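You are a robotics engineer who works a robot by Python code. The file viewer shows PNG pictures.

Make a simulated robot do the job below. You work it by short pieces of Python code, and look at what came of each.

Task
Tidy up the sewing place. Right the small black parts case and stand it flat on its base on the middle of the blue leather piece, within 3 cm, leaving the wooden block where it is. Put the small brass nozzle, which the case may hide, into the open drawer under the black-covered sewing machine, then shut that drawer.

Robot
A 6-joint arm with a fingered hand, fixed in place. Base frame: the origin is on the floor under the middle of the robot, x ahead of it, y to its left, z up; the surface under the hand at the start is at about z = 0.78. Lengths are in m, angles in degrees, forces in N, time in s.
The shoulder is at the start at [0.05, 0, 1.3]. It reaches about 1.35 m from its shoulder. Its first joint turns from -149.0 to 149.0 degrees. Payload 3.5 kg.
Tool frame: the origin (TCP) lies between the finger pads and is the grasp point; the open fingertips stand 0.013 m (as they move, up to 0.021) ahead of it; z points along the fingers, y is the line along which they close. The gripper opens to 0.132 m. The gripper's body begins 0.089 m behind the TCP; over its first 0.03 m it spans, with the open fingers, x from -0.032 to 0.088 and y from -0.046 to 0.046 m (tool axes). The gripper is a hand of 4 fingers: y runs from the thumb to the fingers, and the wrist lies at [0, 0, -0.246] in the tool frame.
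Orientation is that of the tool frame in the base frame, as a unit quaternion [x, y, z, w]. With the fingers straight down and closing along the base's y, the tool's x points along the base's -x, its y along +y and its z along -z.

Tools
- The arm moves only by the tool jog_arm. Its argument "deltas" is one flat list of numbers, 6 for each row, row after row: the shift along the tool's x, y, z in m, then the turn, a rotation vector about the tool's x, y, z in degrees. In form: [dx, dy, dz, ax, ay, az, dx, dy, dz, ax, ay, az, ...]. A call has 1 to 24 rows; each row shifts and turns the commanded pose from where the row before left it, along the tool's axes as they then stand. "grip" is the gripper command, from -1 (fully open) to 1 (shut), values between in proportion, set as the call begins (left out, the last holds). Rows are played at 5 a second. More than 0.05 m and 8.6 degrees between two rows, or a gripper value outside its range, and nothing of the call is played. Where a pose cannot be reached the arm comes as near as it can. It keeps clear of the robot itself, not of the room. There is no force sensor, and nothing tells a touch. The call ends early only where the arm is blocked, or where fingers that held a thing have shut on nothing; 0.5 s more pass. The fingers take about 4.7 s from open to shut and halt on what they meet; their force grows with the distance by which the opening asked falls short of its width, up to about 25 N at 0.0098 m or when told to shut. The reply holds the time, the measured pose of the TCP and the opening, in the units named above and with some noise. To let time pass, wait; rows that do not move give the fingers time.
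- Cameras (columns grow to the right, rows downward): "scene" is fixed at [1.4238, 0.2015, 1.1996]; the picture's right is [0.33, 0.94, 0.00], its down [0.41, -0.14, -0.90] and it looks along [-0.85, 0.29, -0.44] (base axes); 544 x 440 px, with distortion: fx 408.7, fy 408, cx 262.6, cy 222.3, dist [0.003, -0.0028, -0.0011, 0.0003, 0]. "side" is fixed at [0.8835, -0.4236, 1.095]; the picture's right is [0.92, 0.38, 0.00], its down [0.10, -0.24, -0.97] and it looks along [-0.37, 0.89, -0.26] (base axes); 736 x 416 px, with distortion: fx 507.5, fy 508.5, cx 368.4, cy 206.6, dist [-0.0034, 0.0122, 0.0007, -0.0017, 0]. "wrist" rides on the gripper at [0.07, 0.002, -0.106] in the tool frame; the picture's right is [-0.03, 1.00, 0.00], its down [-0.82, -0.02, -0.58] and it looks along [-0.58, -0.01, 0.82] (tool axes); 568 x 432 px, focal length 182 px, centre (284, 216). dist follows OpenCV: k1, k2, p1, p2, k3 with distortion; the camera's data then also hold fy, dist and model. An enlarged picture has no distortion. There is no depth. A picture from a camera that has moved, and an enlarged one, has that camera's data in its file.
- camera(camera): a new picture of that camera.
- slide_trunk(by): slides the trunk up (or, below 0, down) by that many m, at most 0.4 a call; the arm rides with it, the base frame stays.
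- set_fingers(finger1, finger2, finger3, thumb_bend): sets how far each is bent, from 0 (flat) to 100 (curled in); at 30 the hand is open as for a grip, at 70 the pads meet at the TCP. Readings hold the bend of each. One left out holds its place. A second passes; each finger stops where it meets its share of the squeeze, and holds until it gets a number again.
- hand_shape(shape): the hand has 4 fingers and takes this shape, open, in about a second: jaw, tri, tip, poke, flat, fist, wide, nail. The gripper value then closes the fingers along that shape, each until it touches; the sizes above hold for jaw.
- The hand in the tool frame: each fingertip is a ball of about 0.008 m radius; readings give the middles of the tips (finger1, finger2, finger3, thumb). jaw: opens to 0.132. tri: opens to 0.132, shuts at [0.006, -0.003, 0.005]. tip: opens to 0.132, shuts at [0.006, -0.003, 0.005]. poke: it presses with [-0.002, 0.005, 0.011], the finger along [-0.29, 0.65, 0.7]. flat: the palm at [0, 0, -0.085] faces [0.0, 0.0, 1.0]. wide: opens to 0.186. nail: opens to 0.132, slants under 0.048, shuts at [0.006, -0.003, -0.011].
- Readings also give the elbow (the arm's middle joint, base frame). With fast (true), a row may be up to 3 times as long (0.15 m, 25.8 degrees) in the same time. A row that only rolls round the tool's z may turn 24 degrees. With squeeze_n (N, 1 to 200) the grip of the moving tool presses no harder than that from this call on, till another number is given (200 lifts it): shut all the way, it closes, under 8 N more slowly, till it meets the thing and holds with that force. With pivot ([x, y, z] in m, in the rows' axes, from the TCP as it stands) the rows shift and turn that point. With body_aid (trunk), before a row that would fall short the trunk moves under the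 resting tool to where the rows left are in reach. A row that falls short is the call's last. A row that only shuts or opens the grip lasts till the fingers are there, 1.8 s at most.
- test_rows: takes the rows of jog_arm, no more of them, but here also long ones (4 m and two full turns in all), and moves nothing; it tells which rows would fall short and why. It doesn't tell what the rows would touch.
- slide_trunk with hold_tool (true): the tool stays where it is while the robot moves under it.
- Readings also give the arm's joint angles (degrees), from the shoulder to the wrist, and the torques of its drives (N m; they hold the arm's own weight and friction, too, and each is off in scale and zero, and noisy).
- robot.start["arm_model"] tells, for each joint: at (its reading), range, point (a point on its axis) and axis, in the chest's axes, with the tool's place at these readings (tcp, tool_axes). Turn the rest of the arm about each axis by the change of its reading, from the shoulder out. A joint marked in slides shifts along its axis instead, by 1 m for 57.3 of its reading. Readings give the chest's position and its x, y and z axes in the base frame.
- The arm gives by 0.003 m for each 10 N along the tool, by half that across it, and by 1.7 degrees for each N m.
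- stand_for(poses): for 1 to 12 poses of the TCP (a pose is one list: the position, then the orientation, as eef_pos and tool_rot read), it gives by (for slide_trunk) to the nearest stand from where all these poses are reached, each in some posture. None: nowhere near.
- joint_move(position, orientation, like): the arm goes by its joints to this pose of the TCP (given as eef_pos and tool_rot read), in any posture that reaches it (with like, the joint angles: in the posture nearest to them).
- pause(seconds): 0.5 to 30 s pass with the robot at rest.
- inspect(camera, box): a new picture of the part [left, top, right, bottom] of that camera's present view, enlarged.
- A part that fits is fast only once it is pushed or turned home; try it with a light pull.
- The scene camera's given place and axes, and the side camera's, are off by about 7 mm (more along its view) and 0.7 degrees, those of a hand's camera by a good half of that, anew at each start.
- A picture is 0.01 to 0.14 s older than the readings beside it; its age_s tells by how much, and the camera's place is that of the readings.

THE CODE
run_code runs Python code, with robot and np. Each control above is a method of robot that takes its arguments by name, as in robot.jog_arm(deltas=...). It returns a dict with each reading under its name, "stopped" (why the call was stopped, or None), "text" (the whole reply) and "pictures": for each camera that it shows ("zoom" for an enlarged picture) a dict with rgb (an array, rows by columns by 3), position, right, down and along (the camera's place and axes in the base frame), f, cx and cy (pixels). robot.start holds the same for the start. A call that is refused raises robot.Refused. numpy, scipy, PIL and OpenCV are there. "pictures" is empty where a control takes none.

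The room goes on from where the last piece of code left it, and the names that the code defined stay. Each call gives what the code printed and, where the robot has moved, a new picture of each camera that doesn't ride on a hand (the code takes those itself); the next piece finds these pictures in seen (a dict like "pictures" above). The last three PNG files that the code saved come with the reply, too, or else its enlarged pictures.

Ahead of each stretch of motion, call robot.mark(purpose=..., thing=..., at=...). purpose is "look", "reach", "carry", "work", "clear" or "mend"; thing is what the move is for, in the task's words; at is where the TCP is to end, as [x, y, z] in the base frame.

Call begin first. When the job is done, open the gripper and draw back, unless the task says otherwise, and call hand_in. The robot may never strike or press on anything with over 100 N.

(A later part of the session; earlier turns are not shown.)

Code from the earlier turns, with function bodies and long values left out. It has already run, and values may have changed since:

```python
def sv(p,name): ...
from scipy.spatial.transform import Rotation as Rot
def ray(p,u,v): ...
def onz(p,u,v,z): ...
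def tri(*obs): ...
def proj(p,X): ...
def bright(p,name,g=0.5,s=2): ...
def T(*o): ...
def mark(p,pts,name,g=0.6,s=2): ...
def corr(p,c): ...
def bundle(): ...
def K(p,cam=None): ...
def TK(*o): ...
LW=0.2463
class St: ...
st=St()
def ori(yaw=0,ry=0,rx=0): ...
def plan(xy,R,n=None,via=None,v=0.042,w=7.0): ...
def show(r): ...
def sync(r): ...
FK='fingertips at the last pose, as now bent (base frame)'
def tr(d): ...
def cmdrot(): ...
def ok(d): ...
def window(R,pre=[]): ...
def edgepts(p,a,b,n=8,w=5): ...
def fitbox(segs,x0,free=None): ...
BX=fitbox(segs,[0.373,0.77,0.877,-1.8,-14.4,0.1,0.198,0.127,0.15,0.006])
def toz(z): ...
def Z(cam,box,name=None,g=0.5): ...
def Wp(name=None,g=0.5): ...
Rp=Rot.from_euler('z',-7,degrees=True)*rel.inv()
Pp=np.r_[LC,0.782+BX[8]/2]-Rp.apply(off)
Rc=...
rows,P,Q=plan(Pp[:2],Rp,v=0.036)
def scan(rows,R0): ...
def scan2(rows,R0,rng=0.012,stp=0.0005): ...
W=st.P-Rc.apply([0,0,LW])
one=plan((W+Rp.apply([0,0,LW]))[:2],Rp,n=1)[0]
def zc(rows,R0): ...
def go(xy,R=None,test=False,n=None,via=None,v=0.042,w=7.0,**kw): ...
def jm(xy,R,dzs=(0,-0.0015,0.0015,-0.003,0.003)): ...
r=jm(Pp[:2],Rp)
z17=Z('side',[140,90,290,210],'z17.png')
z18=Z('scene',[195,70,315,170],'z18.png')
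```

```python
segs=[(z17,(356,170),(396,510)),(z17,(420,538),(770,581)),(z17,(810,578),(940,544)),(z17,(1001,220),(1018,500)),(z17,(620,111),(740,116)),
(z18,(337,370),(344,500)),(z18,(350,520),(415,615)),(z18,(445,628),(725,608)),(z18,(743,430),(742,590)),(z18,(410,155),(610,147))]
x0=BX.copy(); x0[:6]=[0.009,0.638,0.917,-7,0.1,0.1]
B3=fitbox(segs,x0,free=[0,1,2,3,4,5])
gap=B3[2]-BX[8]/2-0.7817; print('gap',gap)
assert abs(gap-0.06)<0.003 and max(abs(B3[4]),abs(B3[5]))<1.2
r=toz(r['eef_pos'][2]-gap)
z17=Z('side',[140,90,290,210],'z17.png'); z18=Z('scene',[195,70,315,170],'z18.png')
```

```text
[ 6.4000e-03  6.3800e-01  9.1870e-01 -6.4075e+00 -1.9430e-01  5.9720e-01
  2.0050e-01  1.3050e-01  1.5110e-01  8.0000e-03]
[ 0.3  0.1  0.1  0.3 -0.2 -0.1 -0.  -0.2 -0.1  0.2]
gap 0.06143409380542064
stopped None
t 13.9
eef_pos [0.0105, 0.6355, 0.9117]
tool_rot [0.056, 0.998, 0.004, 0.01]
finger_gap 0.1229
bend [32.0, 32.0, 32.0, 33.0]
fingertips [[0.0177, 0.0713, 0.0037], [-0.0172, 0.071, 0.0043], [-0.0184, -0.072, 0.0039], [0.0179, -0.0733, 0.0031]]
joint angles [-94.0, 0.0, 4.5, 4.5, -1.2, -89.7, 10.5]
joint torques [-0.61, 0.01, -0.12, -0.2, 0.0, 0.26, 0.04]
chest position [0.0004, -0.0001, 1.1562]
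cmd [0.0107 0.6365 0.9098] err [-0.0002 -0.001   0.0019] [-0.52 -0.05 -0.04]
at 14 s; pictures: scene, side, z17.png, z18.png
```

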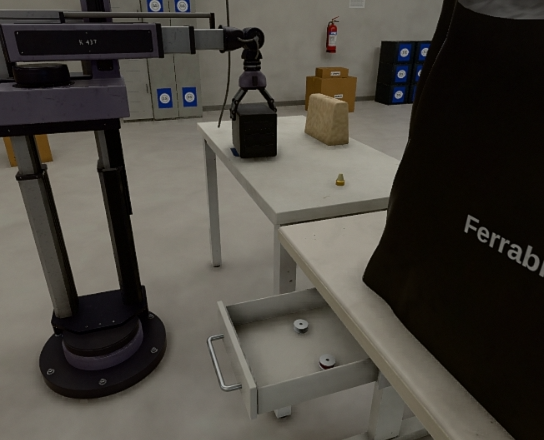

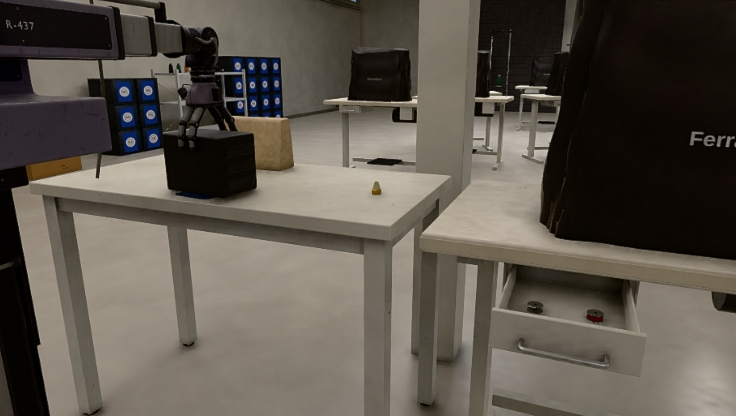

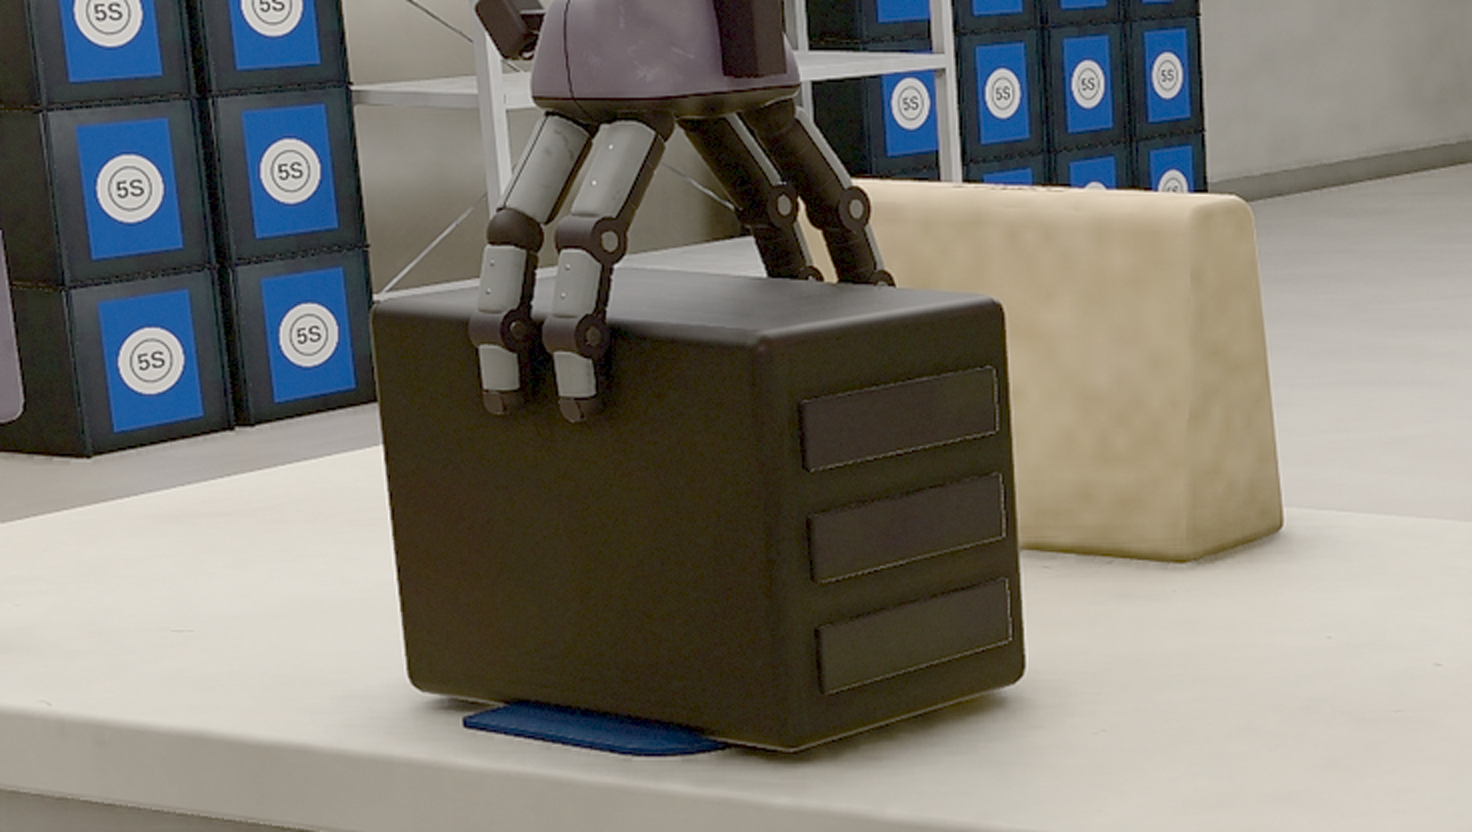

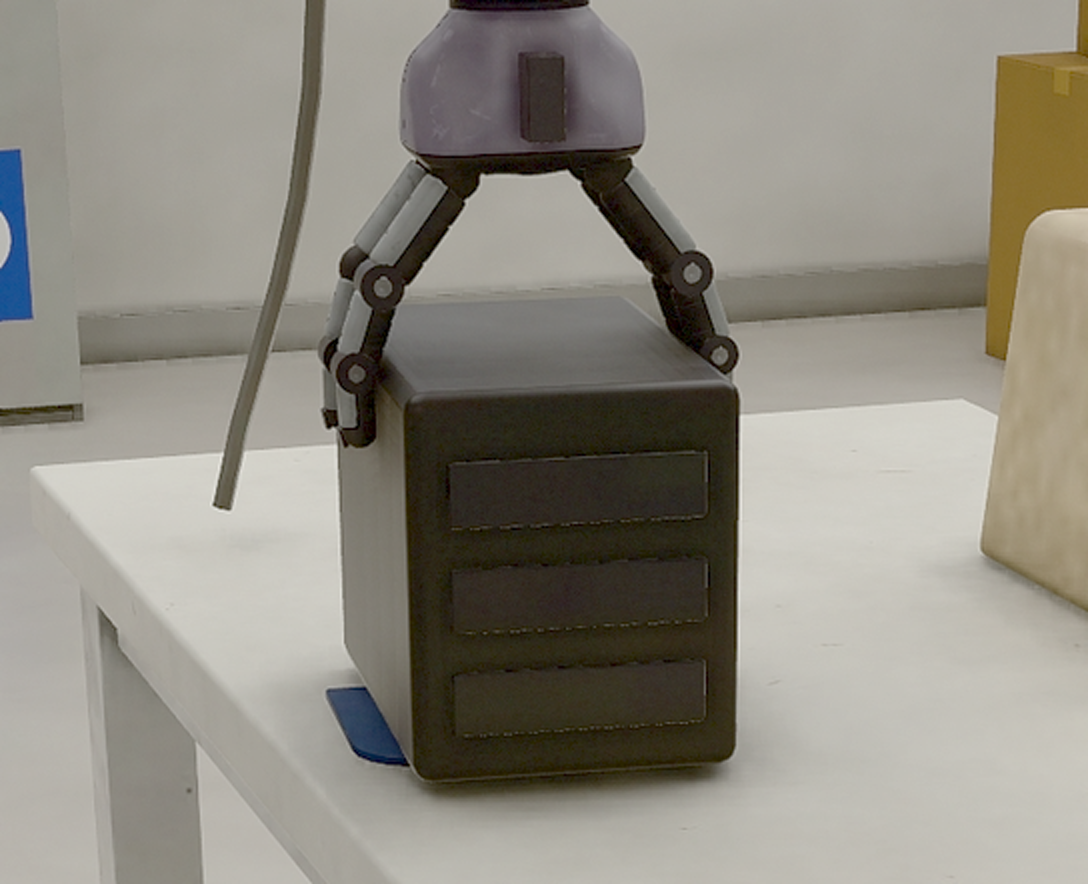

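```python
robot.mark(purpose='clear',thing='small black parts case',at=[0.0105,0.636,0.975])
r=robot.jog_arm(deltas=[0]*6,grip=-0.75); show(r)
assert r['finger_gap']>0.15
r=toz(0.975)
z19=Z('side',[346,170,406,205],'z19.png',0.7); z20=Z('scene',[318,162,362,198],'z20.png',0.7); z17=Z('side',[140,90,290,210],'z17.png'); z18=Z('scene',[195,70,315,170])
Rc,fc=cmdrot(); print(fc-Rc.apply(np.mean(r['fingertips'],axis=0)), window(Rc))
```

```text
stopped None
t 15.6
eef_pos [0.0096, 0.6354, 0.9077]
tool_rot [0.057, 0.998, 0.008, 0.011]
finger_gap 0.1638
bend [16.0, 15.0, 15.0, 8.0]
fingertips [[0.0181, 0.0889, -0.0054], [-0.0183, 0.0894, -0.0051], [-0.0181, -0.09, -0.005], [0.0183, -0.0901, -0.0048]]
joint angles [-94.1, 0.0, 4.4, 4.4, -1.4, -89.2, 10.5]
joint torques [0.22, 0.05, 0.17, -0.32, 0.0, 0.01, 0.01]
chest position [-0.0003, -0.0, 1.1537]
cmd [0.0107 0.6365 0.9098] err [-0.0011 -0.0011 -0.0021] [-0.07 -0.19 -0.15]
stopped None
t 16.9
eef_pos [0.0101, 0.6357, 0.975]
tool_rot [0.057, 0.998, 0.008, 0.011]
finger_gap 0.1637
bend [16.0, 15.0, 15.0, 7.0]
fingertips [[0.0181, 0.0889, -0.0054], [-0.0183, 0.0894, -0.0051], [-0.0181, -0.09, -0.005], [0.0183, -0.0901, -0.0048]]
joint angles [-94.0, 0.0, 4.4, 4.4, -1.3, -89.2, 10.5]
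joint torques [0.08, 0.03, -0.12, 0.15, -0.04, 0.0, 0.0]
chest position [-0.0001, 0.0, 1.222]
cmd [0.0107 0.6365 0.975 ] err [-0.0006 -0.0008  0.    ] [-0.07 -0.19 -0.15]
[0.0111493  0.63677881 0.97568481] [-0.0033750000000000004, 0.002875]
at 17 s; pictures: scene, side, z19.png, z20.png, z17.png
```

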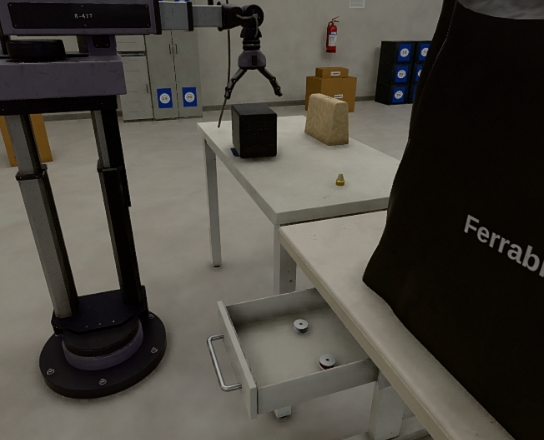

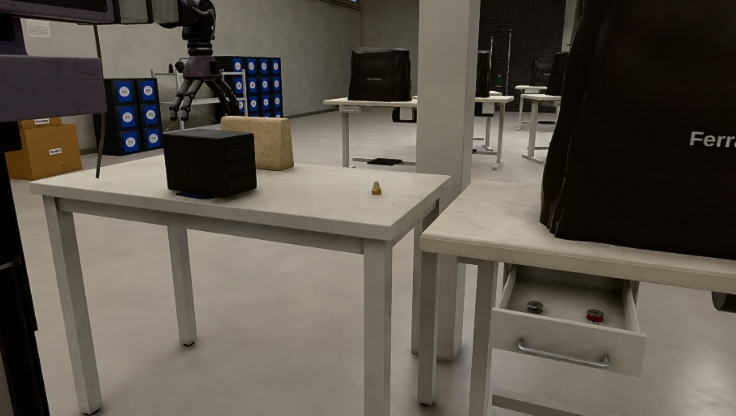

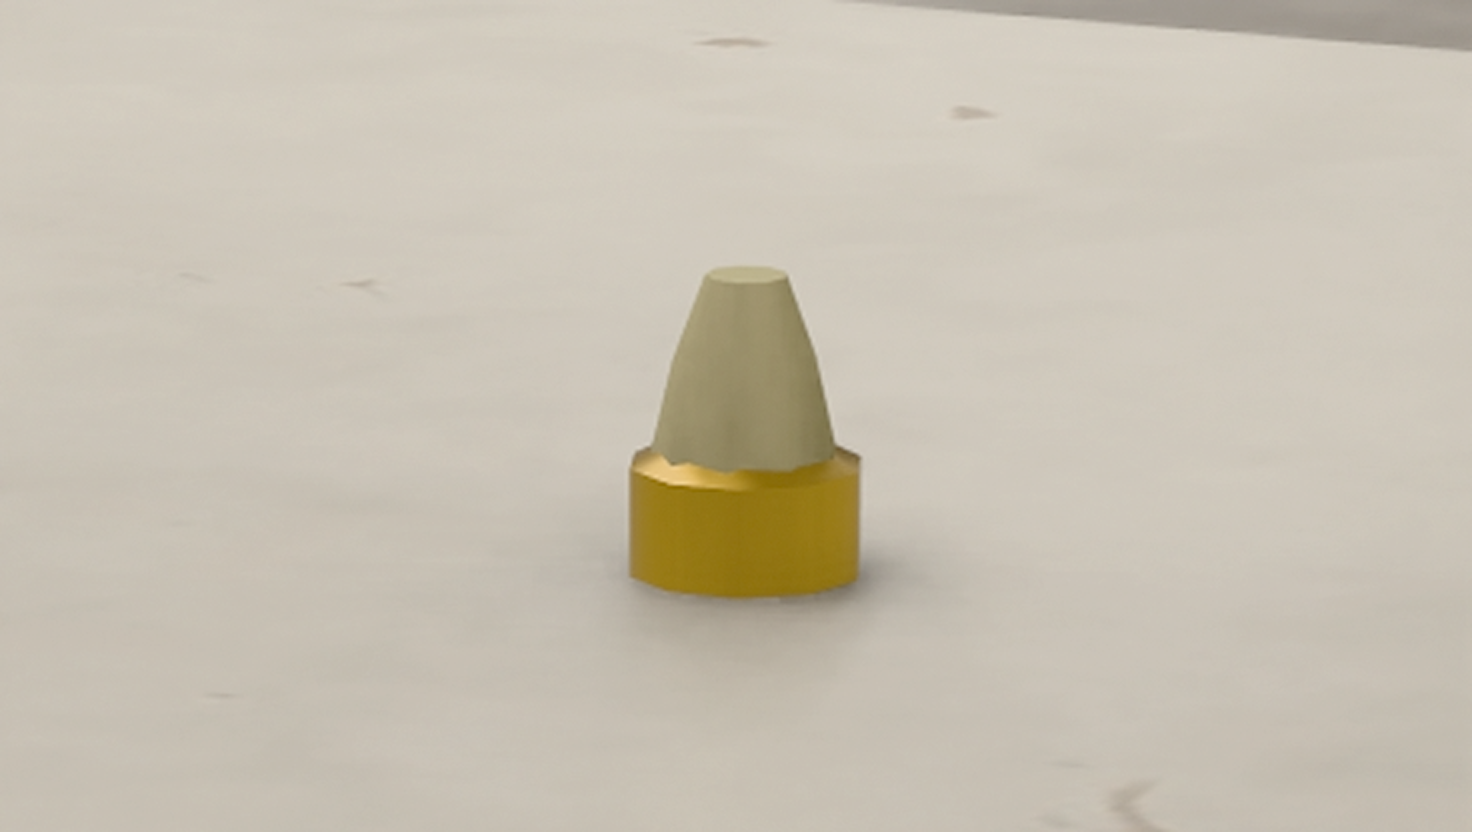

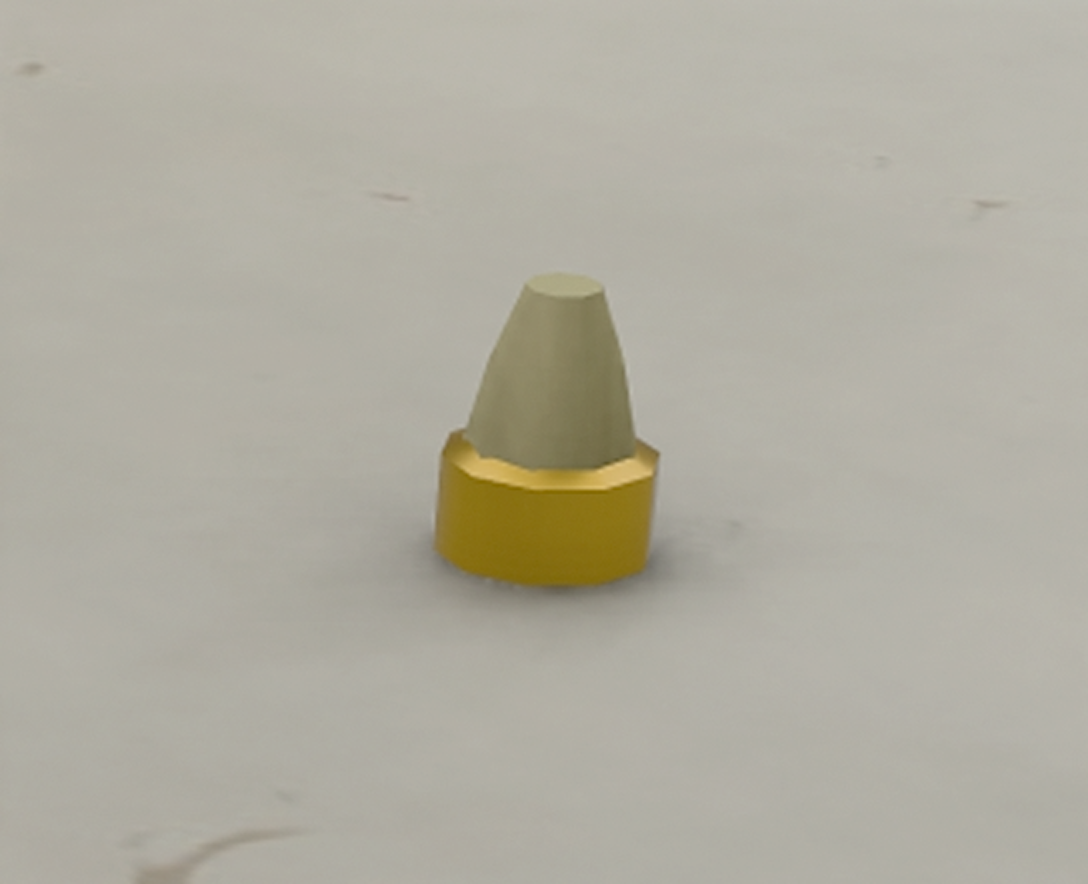

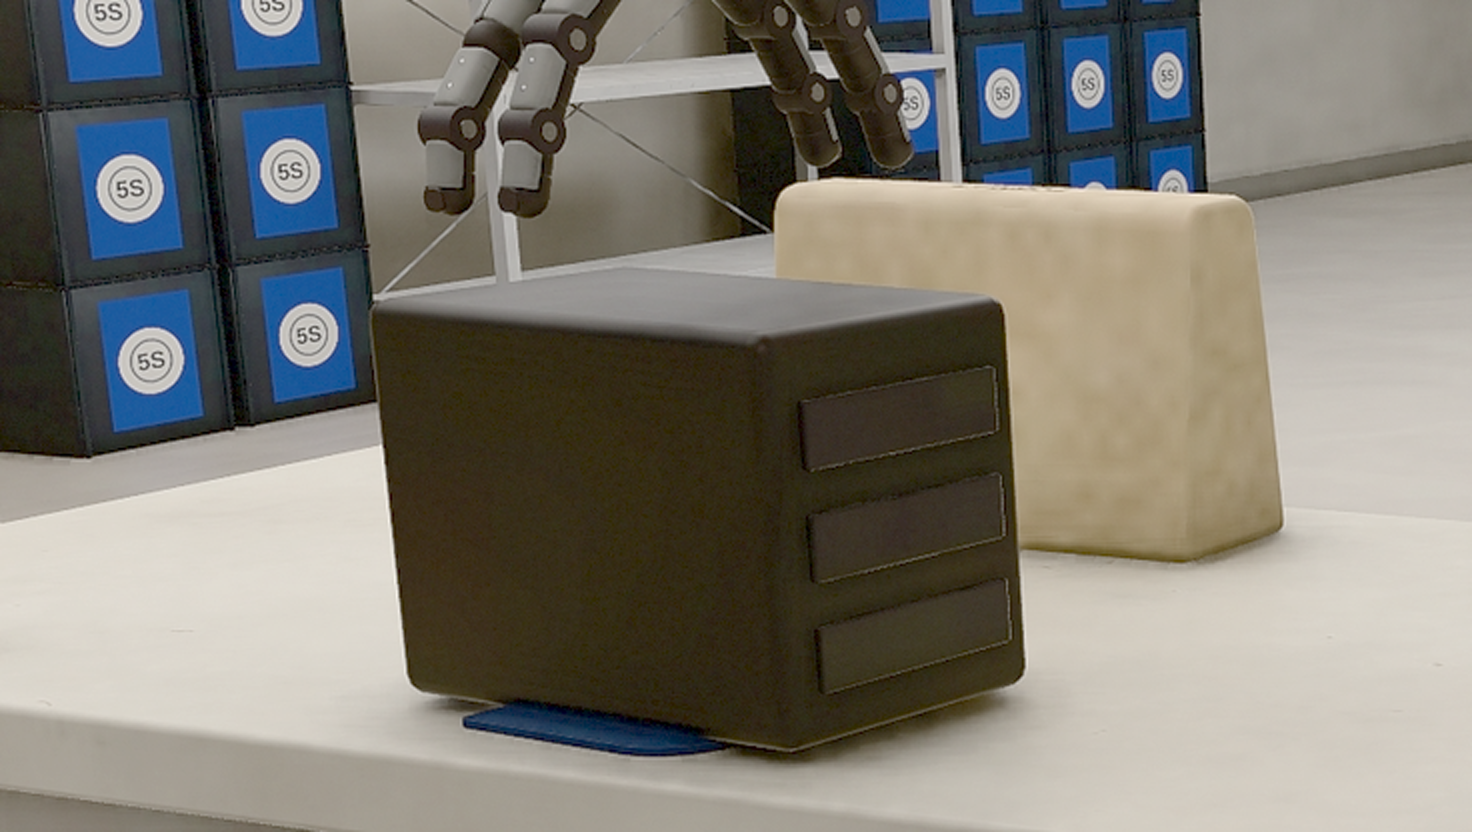

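```python
print(TK((z19,747,274),(z20,565,285)),TK((z19,744,573),(z20,542,553)),TK((z19,745,463),(z20,550,453)))
NZ=TK((z19,747,274),(z20,565,285))[0]
robot.mark(purpose='reach',thing='small brass nozzle',at=[float(NZ[0]+0.018),float(NZ[1]),0.794])
r=robot.hand_shape(shape='tip'); show(r)
z=Z('scene',[205,40,305,125],'z.png'); w=Wp('w.png')
```

```text
(array([0.4228, 0.772 , 0.8114]), [0.0001, 0.0001]) (array([0.4227, 0.772 , 0.7777]), [0.0, 0.0]) (array([0.4227, 0.7719, 0.7903]), [0.0001, 0.0001])
stopped None
t 17.8
eef_pos [0.0101, 0.6356, 0.975]
tool_rot [0.057, 0.998, 0.008, 0.011]
finger_gap 0.1319
bend [30.0, 29.0, 29.0, 21.0]
fingertips [[0.0175, 0.0746, 0.0052], [-0.0178, 0.0746, 0.0041], [-0.0184, -0.0754, 0.0049], [0.0183, -0.0738, 0.005]]
joint angles [-94.1, 0.0, 4.4, 4.4, -1.4, -89.2, 10.5]
joint torques [-0.01, 0.03, 0.28, -0.06, 0.0, 0.0, 0.01]
chest position [-0.0001, -0.0001, 1.222]
cmd [0.0107 0.6365 0.975 ] err [-0.0006 -0.0009  0.    ] [-0.07 -0.19 -0.15]
at 18 s; pictures: scene, side, z.png, w.png
```

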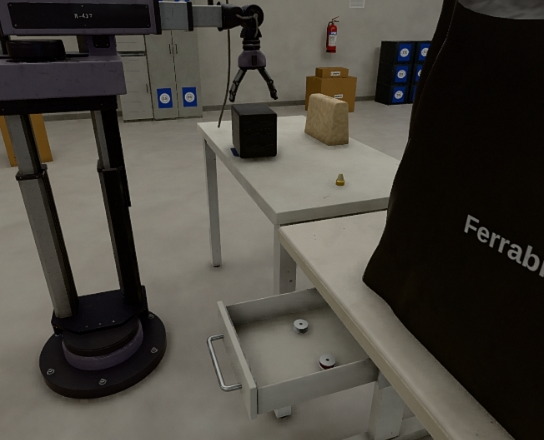

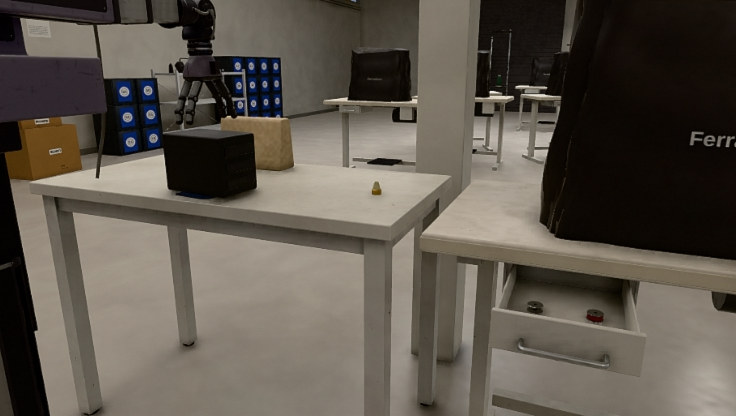

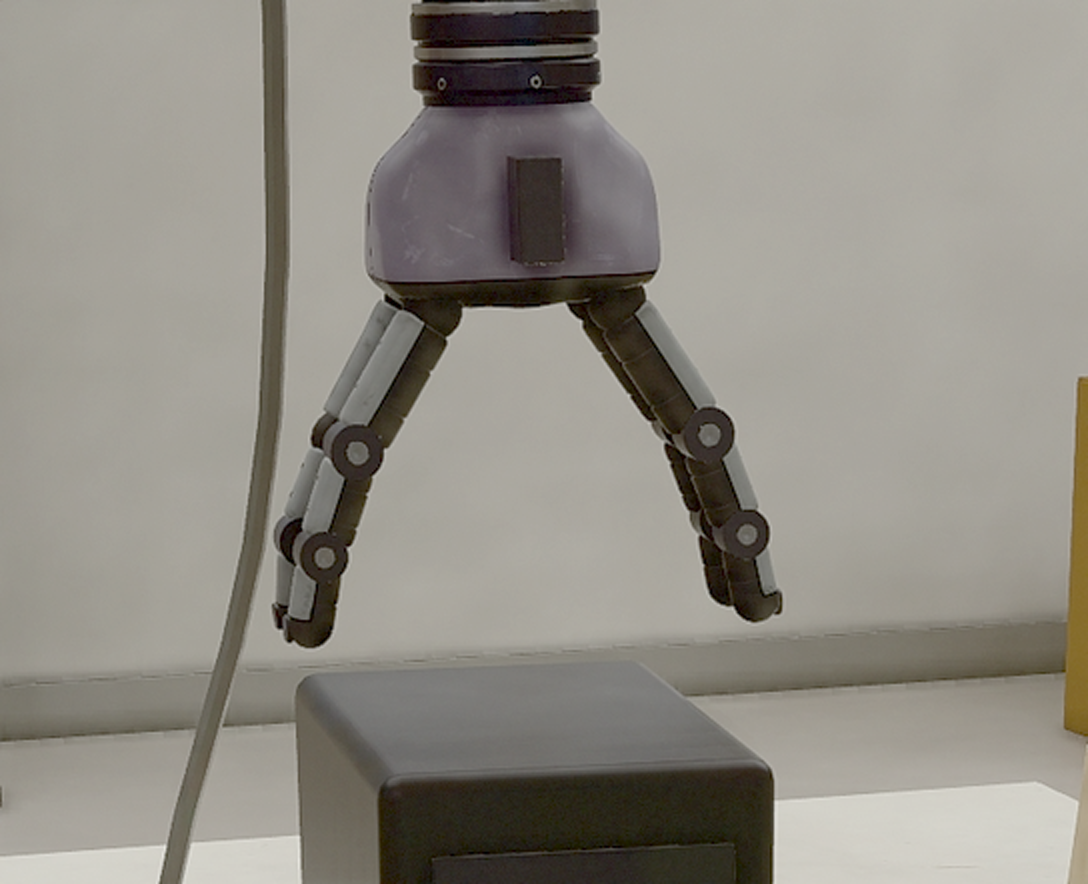

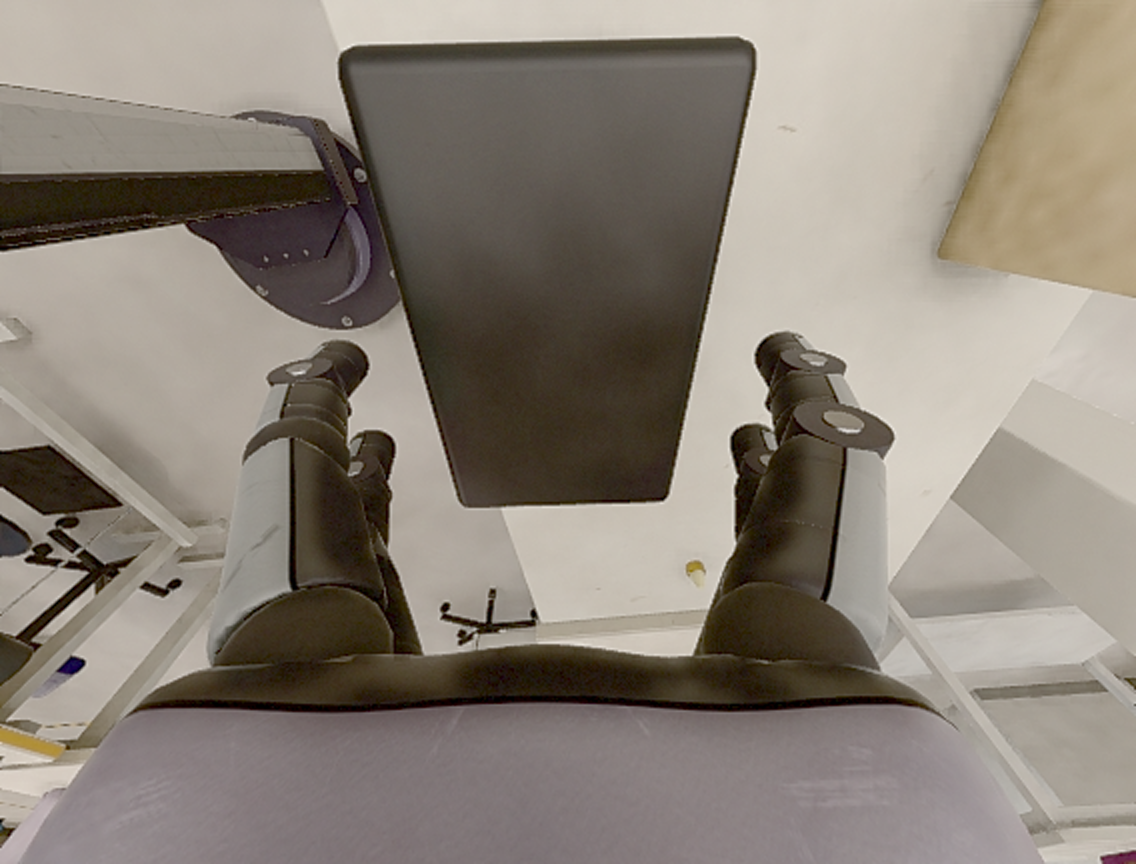

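```python
Rn=ori(0,-2); Pn=np.array([0.4227,0.772,0.7875])-Rn.apply([0.018,0,0.005]); print(Pn)
r=go(Pn[:2],Rn,v=0.045,grip=0.3)
if r['bad']: r=jm(Pn[:2],Rn)
z=Z('scene',[290,60,400,200],'z.png'); w=Wp(); mark(K(w),[NZ],'w.png')
```

```text
[0.44051454 0.772      0.79312515]
rows 13 zc [-0.0004 -0.0006  0.0004  0.0002  0.0016  0.0016  0.0012  0.0004  0.0012
  0.0006  0.0006  0.0002 -0.0004] every row is in reach
stopped None
t 19.9
eef_pos [0.264, 0.7159, 0.9761]
tool_rot [0.023, 1.0, 0.003, 0.015]
finger_gap 0.042
bend [60.0, 60.0, 60.0, 56.0]
fingertips [[0.0182, 0.0253, 0.004], [-0.0171, 0.0248, 0.0034], [-0.018, -0.0248, 0.0039], [0.017, -0.0307, 0.0051]]
joint angles [-73.8, 0.0, 7.5, 7.5, -1.5, -89.2, -13.5]
joint torques [-0.27, 0.02, 0.02, -0.15, -0.1, 0.09, 0.05]
chest position [0.0007, -0.0004, 1.2231]
cmd [0.4405 0.772  0.9751] err [-0.1765 -0.0561  0.001 ] [ 0.39  0.28 -2.63]
commanded tips: foreseen [0.441  0.773  0.9705] now [0.266  0.7148 0.9748]
["out of reach, approached as far as the arm can: row 8 (row 8: the arm can't take that pose from this posture; short by 0.02 m and 0.0 degrees)"]
stopped None
t 21.2
eef_pos [0.4397, 0.7705, 0.976]
tool_rot [0.001, 1.0, 0.001, 0.018]
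finger_gap 0.0456
bend [56.0, 56.0, 56.0, 56.0]
fingertips [[0.0169, 0.0307, 0.0053], [-0.0175, 0.031, 0.0052], [-0.0182, -0.0307, 0.0044], [0.0181, -0.0319, 0.0061]]
joint angles [-63.7, 0.0, 10.9, 10.9, -1.8, -89.0, -26.2]
joint torques [0.69, 0.02, 0.97, 0.58, 0.01, 0.0, 0.0]
chest position [-0.0002, 0.0007, 1.2222]
cmd [0.4405 0.772  0.9761] err [-0.0008 -0.0015 -0.0001] [ 0.12 -0.06 -0.11]
at 21 s; pictures: scene, side, z.png, w.png
```

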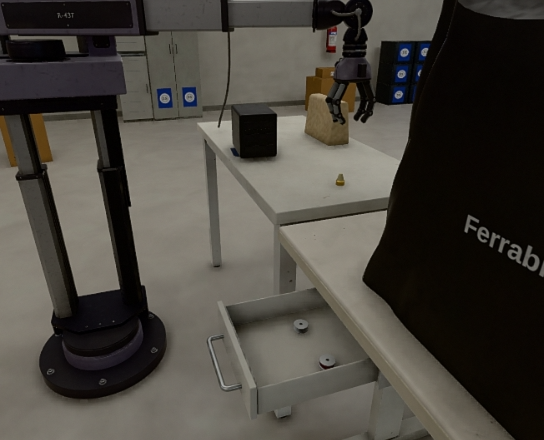

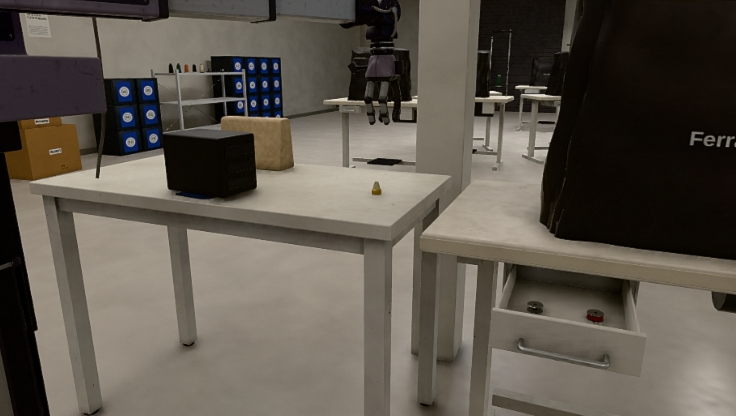

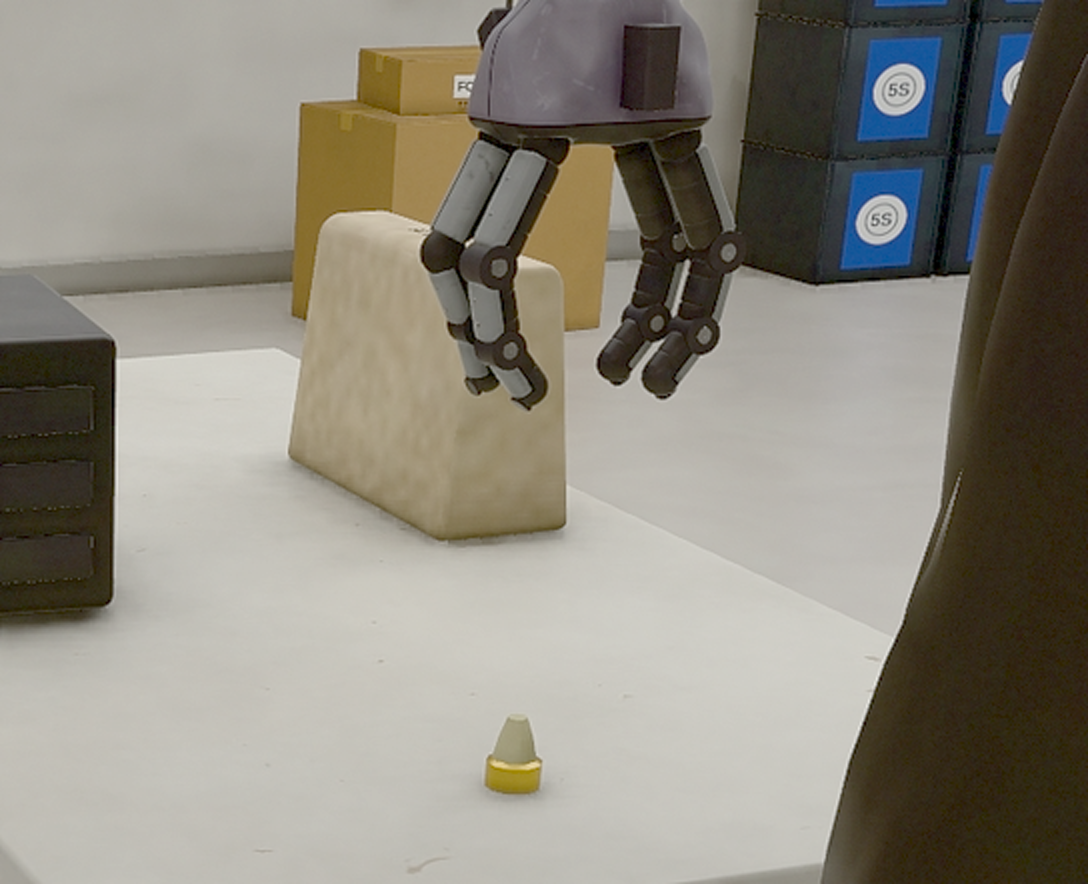

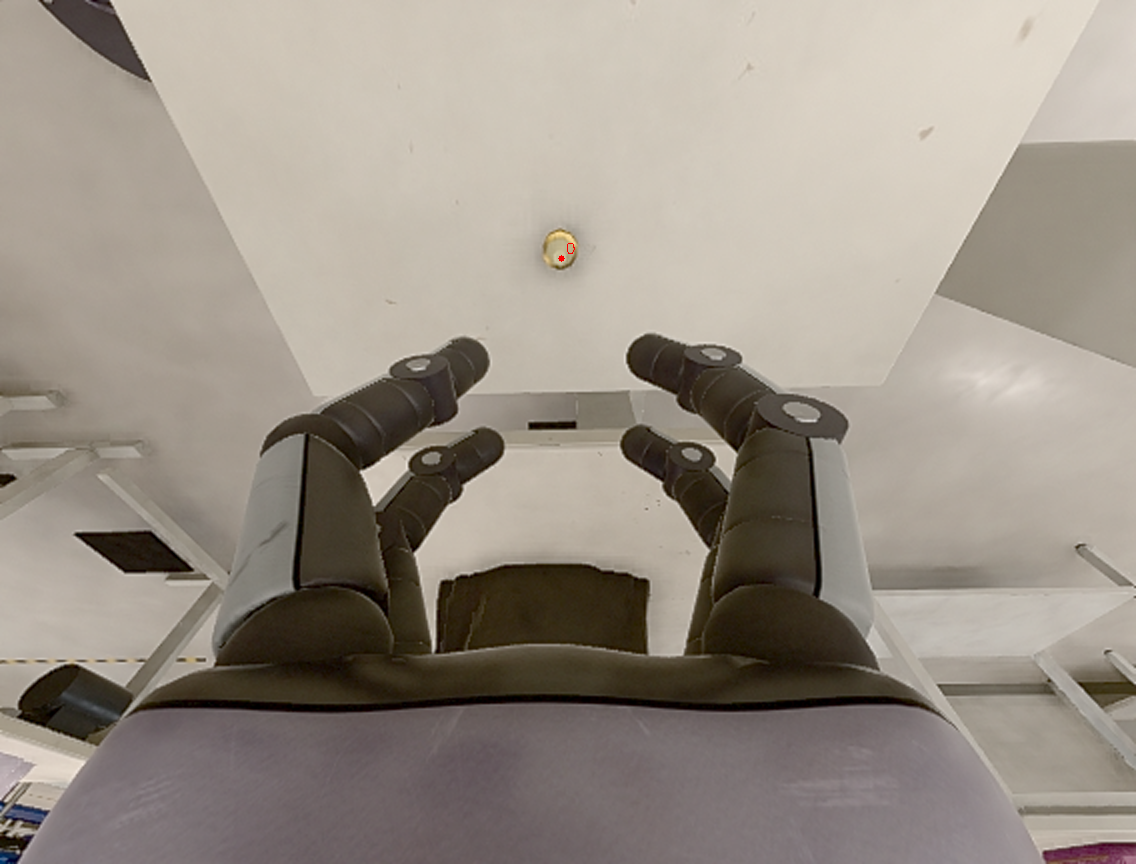

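```python
r=toz(0.7942)
def tipsw(r): return np.array(r['eef_pos'])+Rot.from_quat(r['tool_rot']).apply(r['fingertips'])
print(tipsw(r).round(4))
za=Z('side',[346,165,412,205],'za.png',0.6); zb=Z('scene',[312,152,372,200],'zb.png',0.6); w=Z('wrist',[210,130,350,240]); mark(K(w),[NZ,[0.4227,0.772,0.79],*tipsw(r)],'w.png')
```

```text
stopped None
t 23.6
eef_pos [0.4405, 0.7707, 0.7949]
tool_rot [0.001, 1.0, 0.0, 0.016]
finger_gap 0.046
bend [56.0, 56.0, 56.0, 56.0]
fingertips [[0.0169, 0.0307, 0.0053], [-0.0175, 0.031, 0.0052], [-0.0182, -0.0307, 0.0044], [0.0184, -0.0308, 0.0049]]
joint angles [-63.6, 0.0, 10.9, 10.9, -1.6, -89.1, -26.3]
joint torques [-0.08, 0.02, -0.68, -0.8, 0.04, -0.24, -0.05]
chest position [-0.0006, -0.0011, 1.0409]
cmd [0.4405 0.772  0.7942] err [-0.     -0.0013  0.0007] [ 0.    0.17 -0.11]
[[0.4238 0.8014 0.7891]
 [0.4582 0.8017 0.7903]
 [0.4588 0.74   0.7911]
 [0.4222 0.7399 0.7894]]
at 24 s; pictures: scene, side, za.png, zb.png, w.png
```

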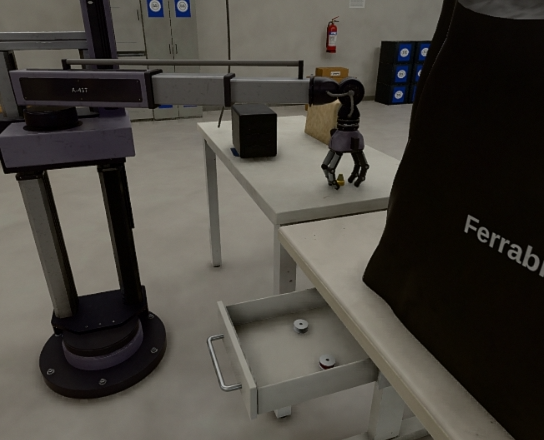

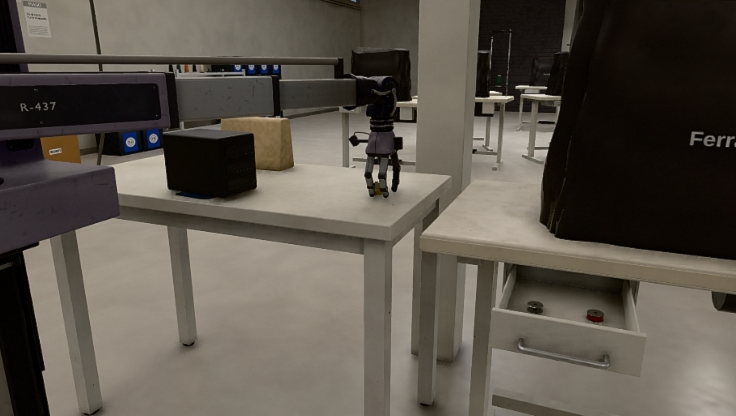

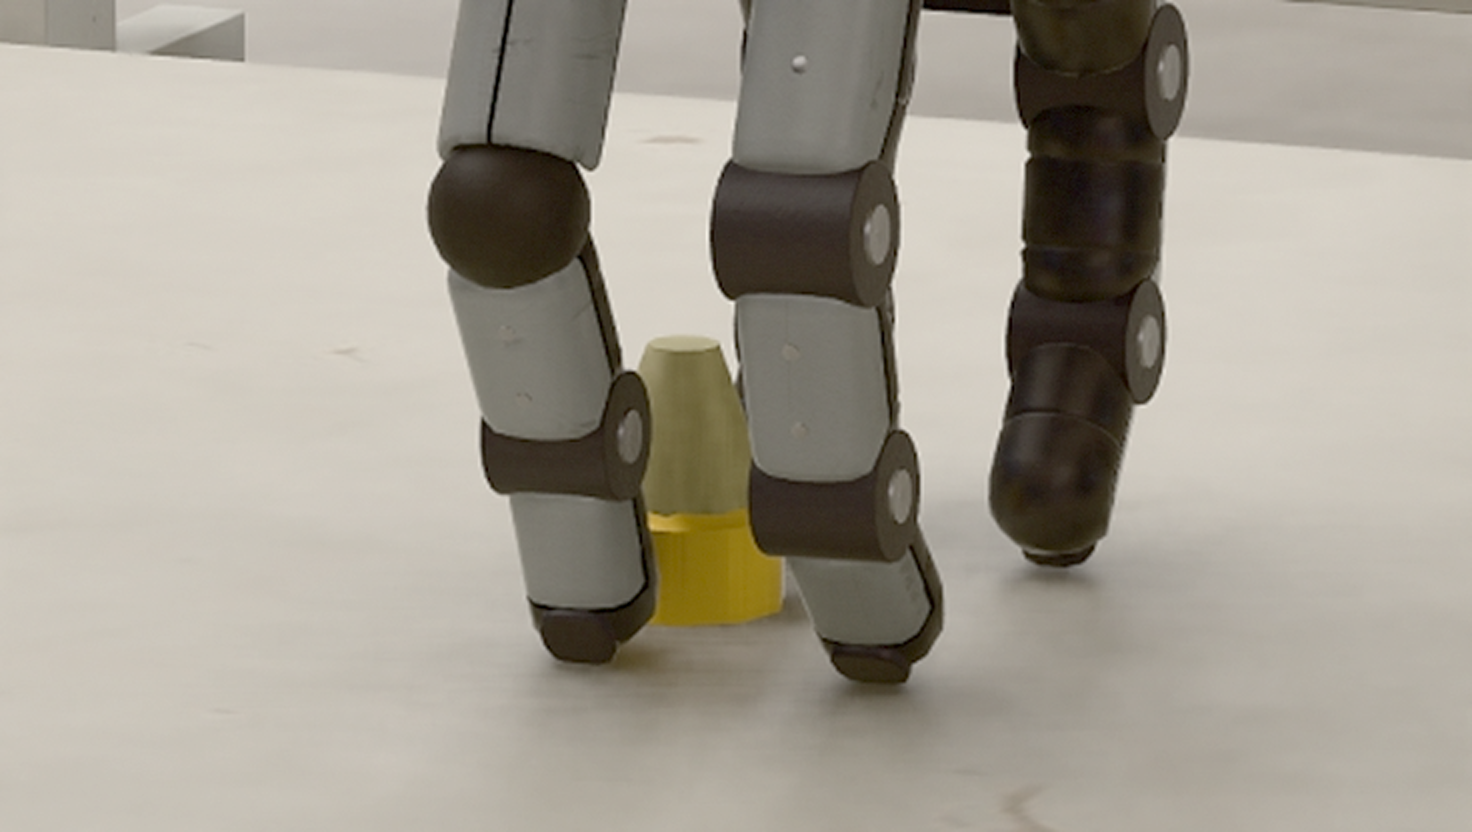

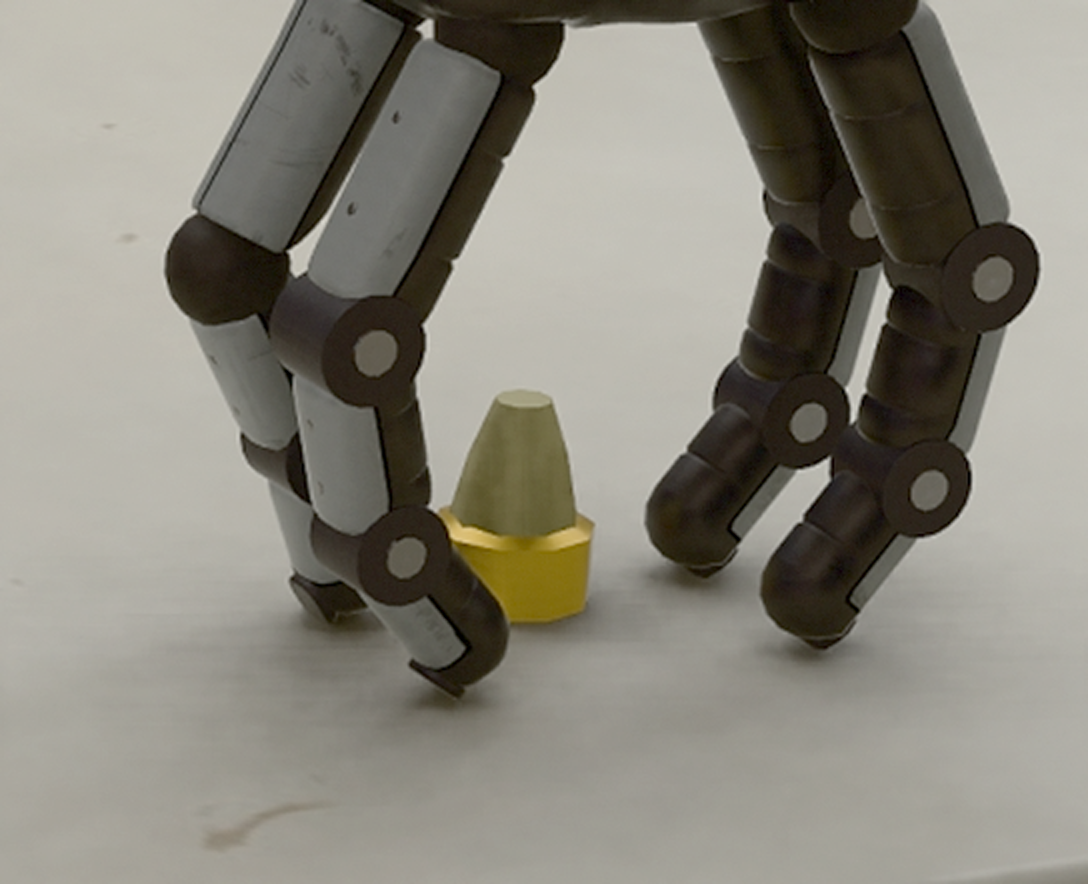

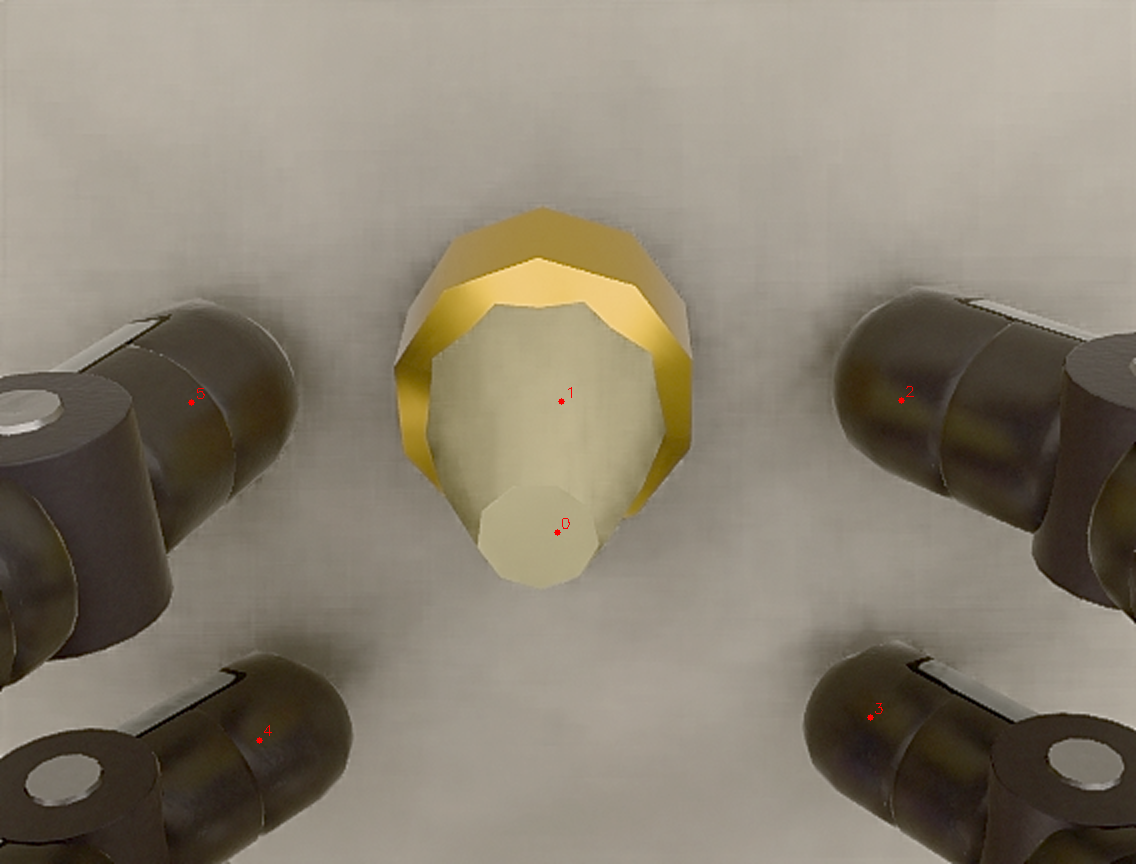

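```python
r=robot.jog_arm(deltas=[0]*6,grip=1,squeeze_n=10); show(r)
print(tipsw(r).round(4))
zb=Z('scene',[312,152,372,200],'zb.png',0.6); w=Z('wrist',[210,130,350,240],'w.png',0.6)
```

```text
stopped None
t 26.1
eef_pos [0.4405, 0.7709, 0.7944]
tool_rot [0.001, 1.0, -0.001, 0.016]
finger_gap 0.016
bend [63.0, 71.0, 71.0, 63.0]
fingertips [[0.0179, 0.0192, 0.0048], [-0.0175, 0.0058, 0.0041], [-0.018, -0.0046, 0.004], [0.0192, -0.0166, 0.0039]]
joint angles [-63.6, 0.0, 10.9, 10.9, -1.6, -89.2, -26.3]
joint torques [-0.32, 0.03, 0.1, 0.44, -0.15, 0.06, 0.02]
chest position [-0.0001, -0.0011, 1.0393]
cmd [0.4405 0.772  0.7942] err [-0.     -0.0011  0.0002] [-0.11  0.17 -0.12]
[[0.4228 0.7901 0.789 ]
 [0.4581 0.7767 0.7909]
 [0.4586 0.7663 0.791 ]
 [0.4214 0.7543 0.7899]]
at 26 s; pictures: scene, side, zb.png, w.png
```

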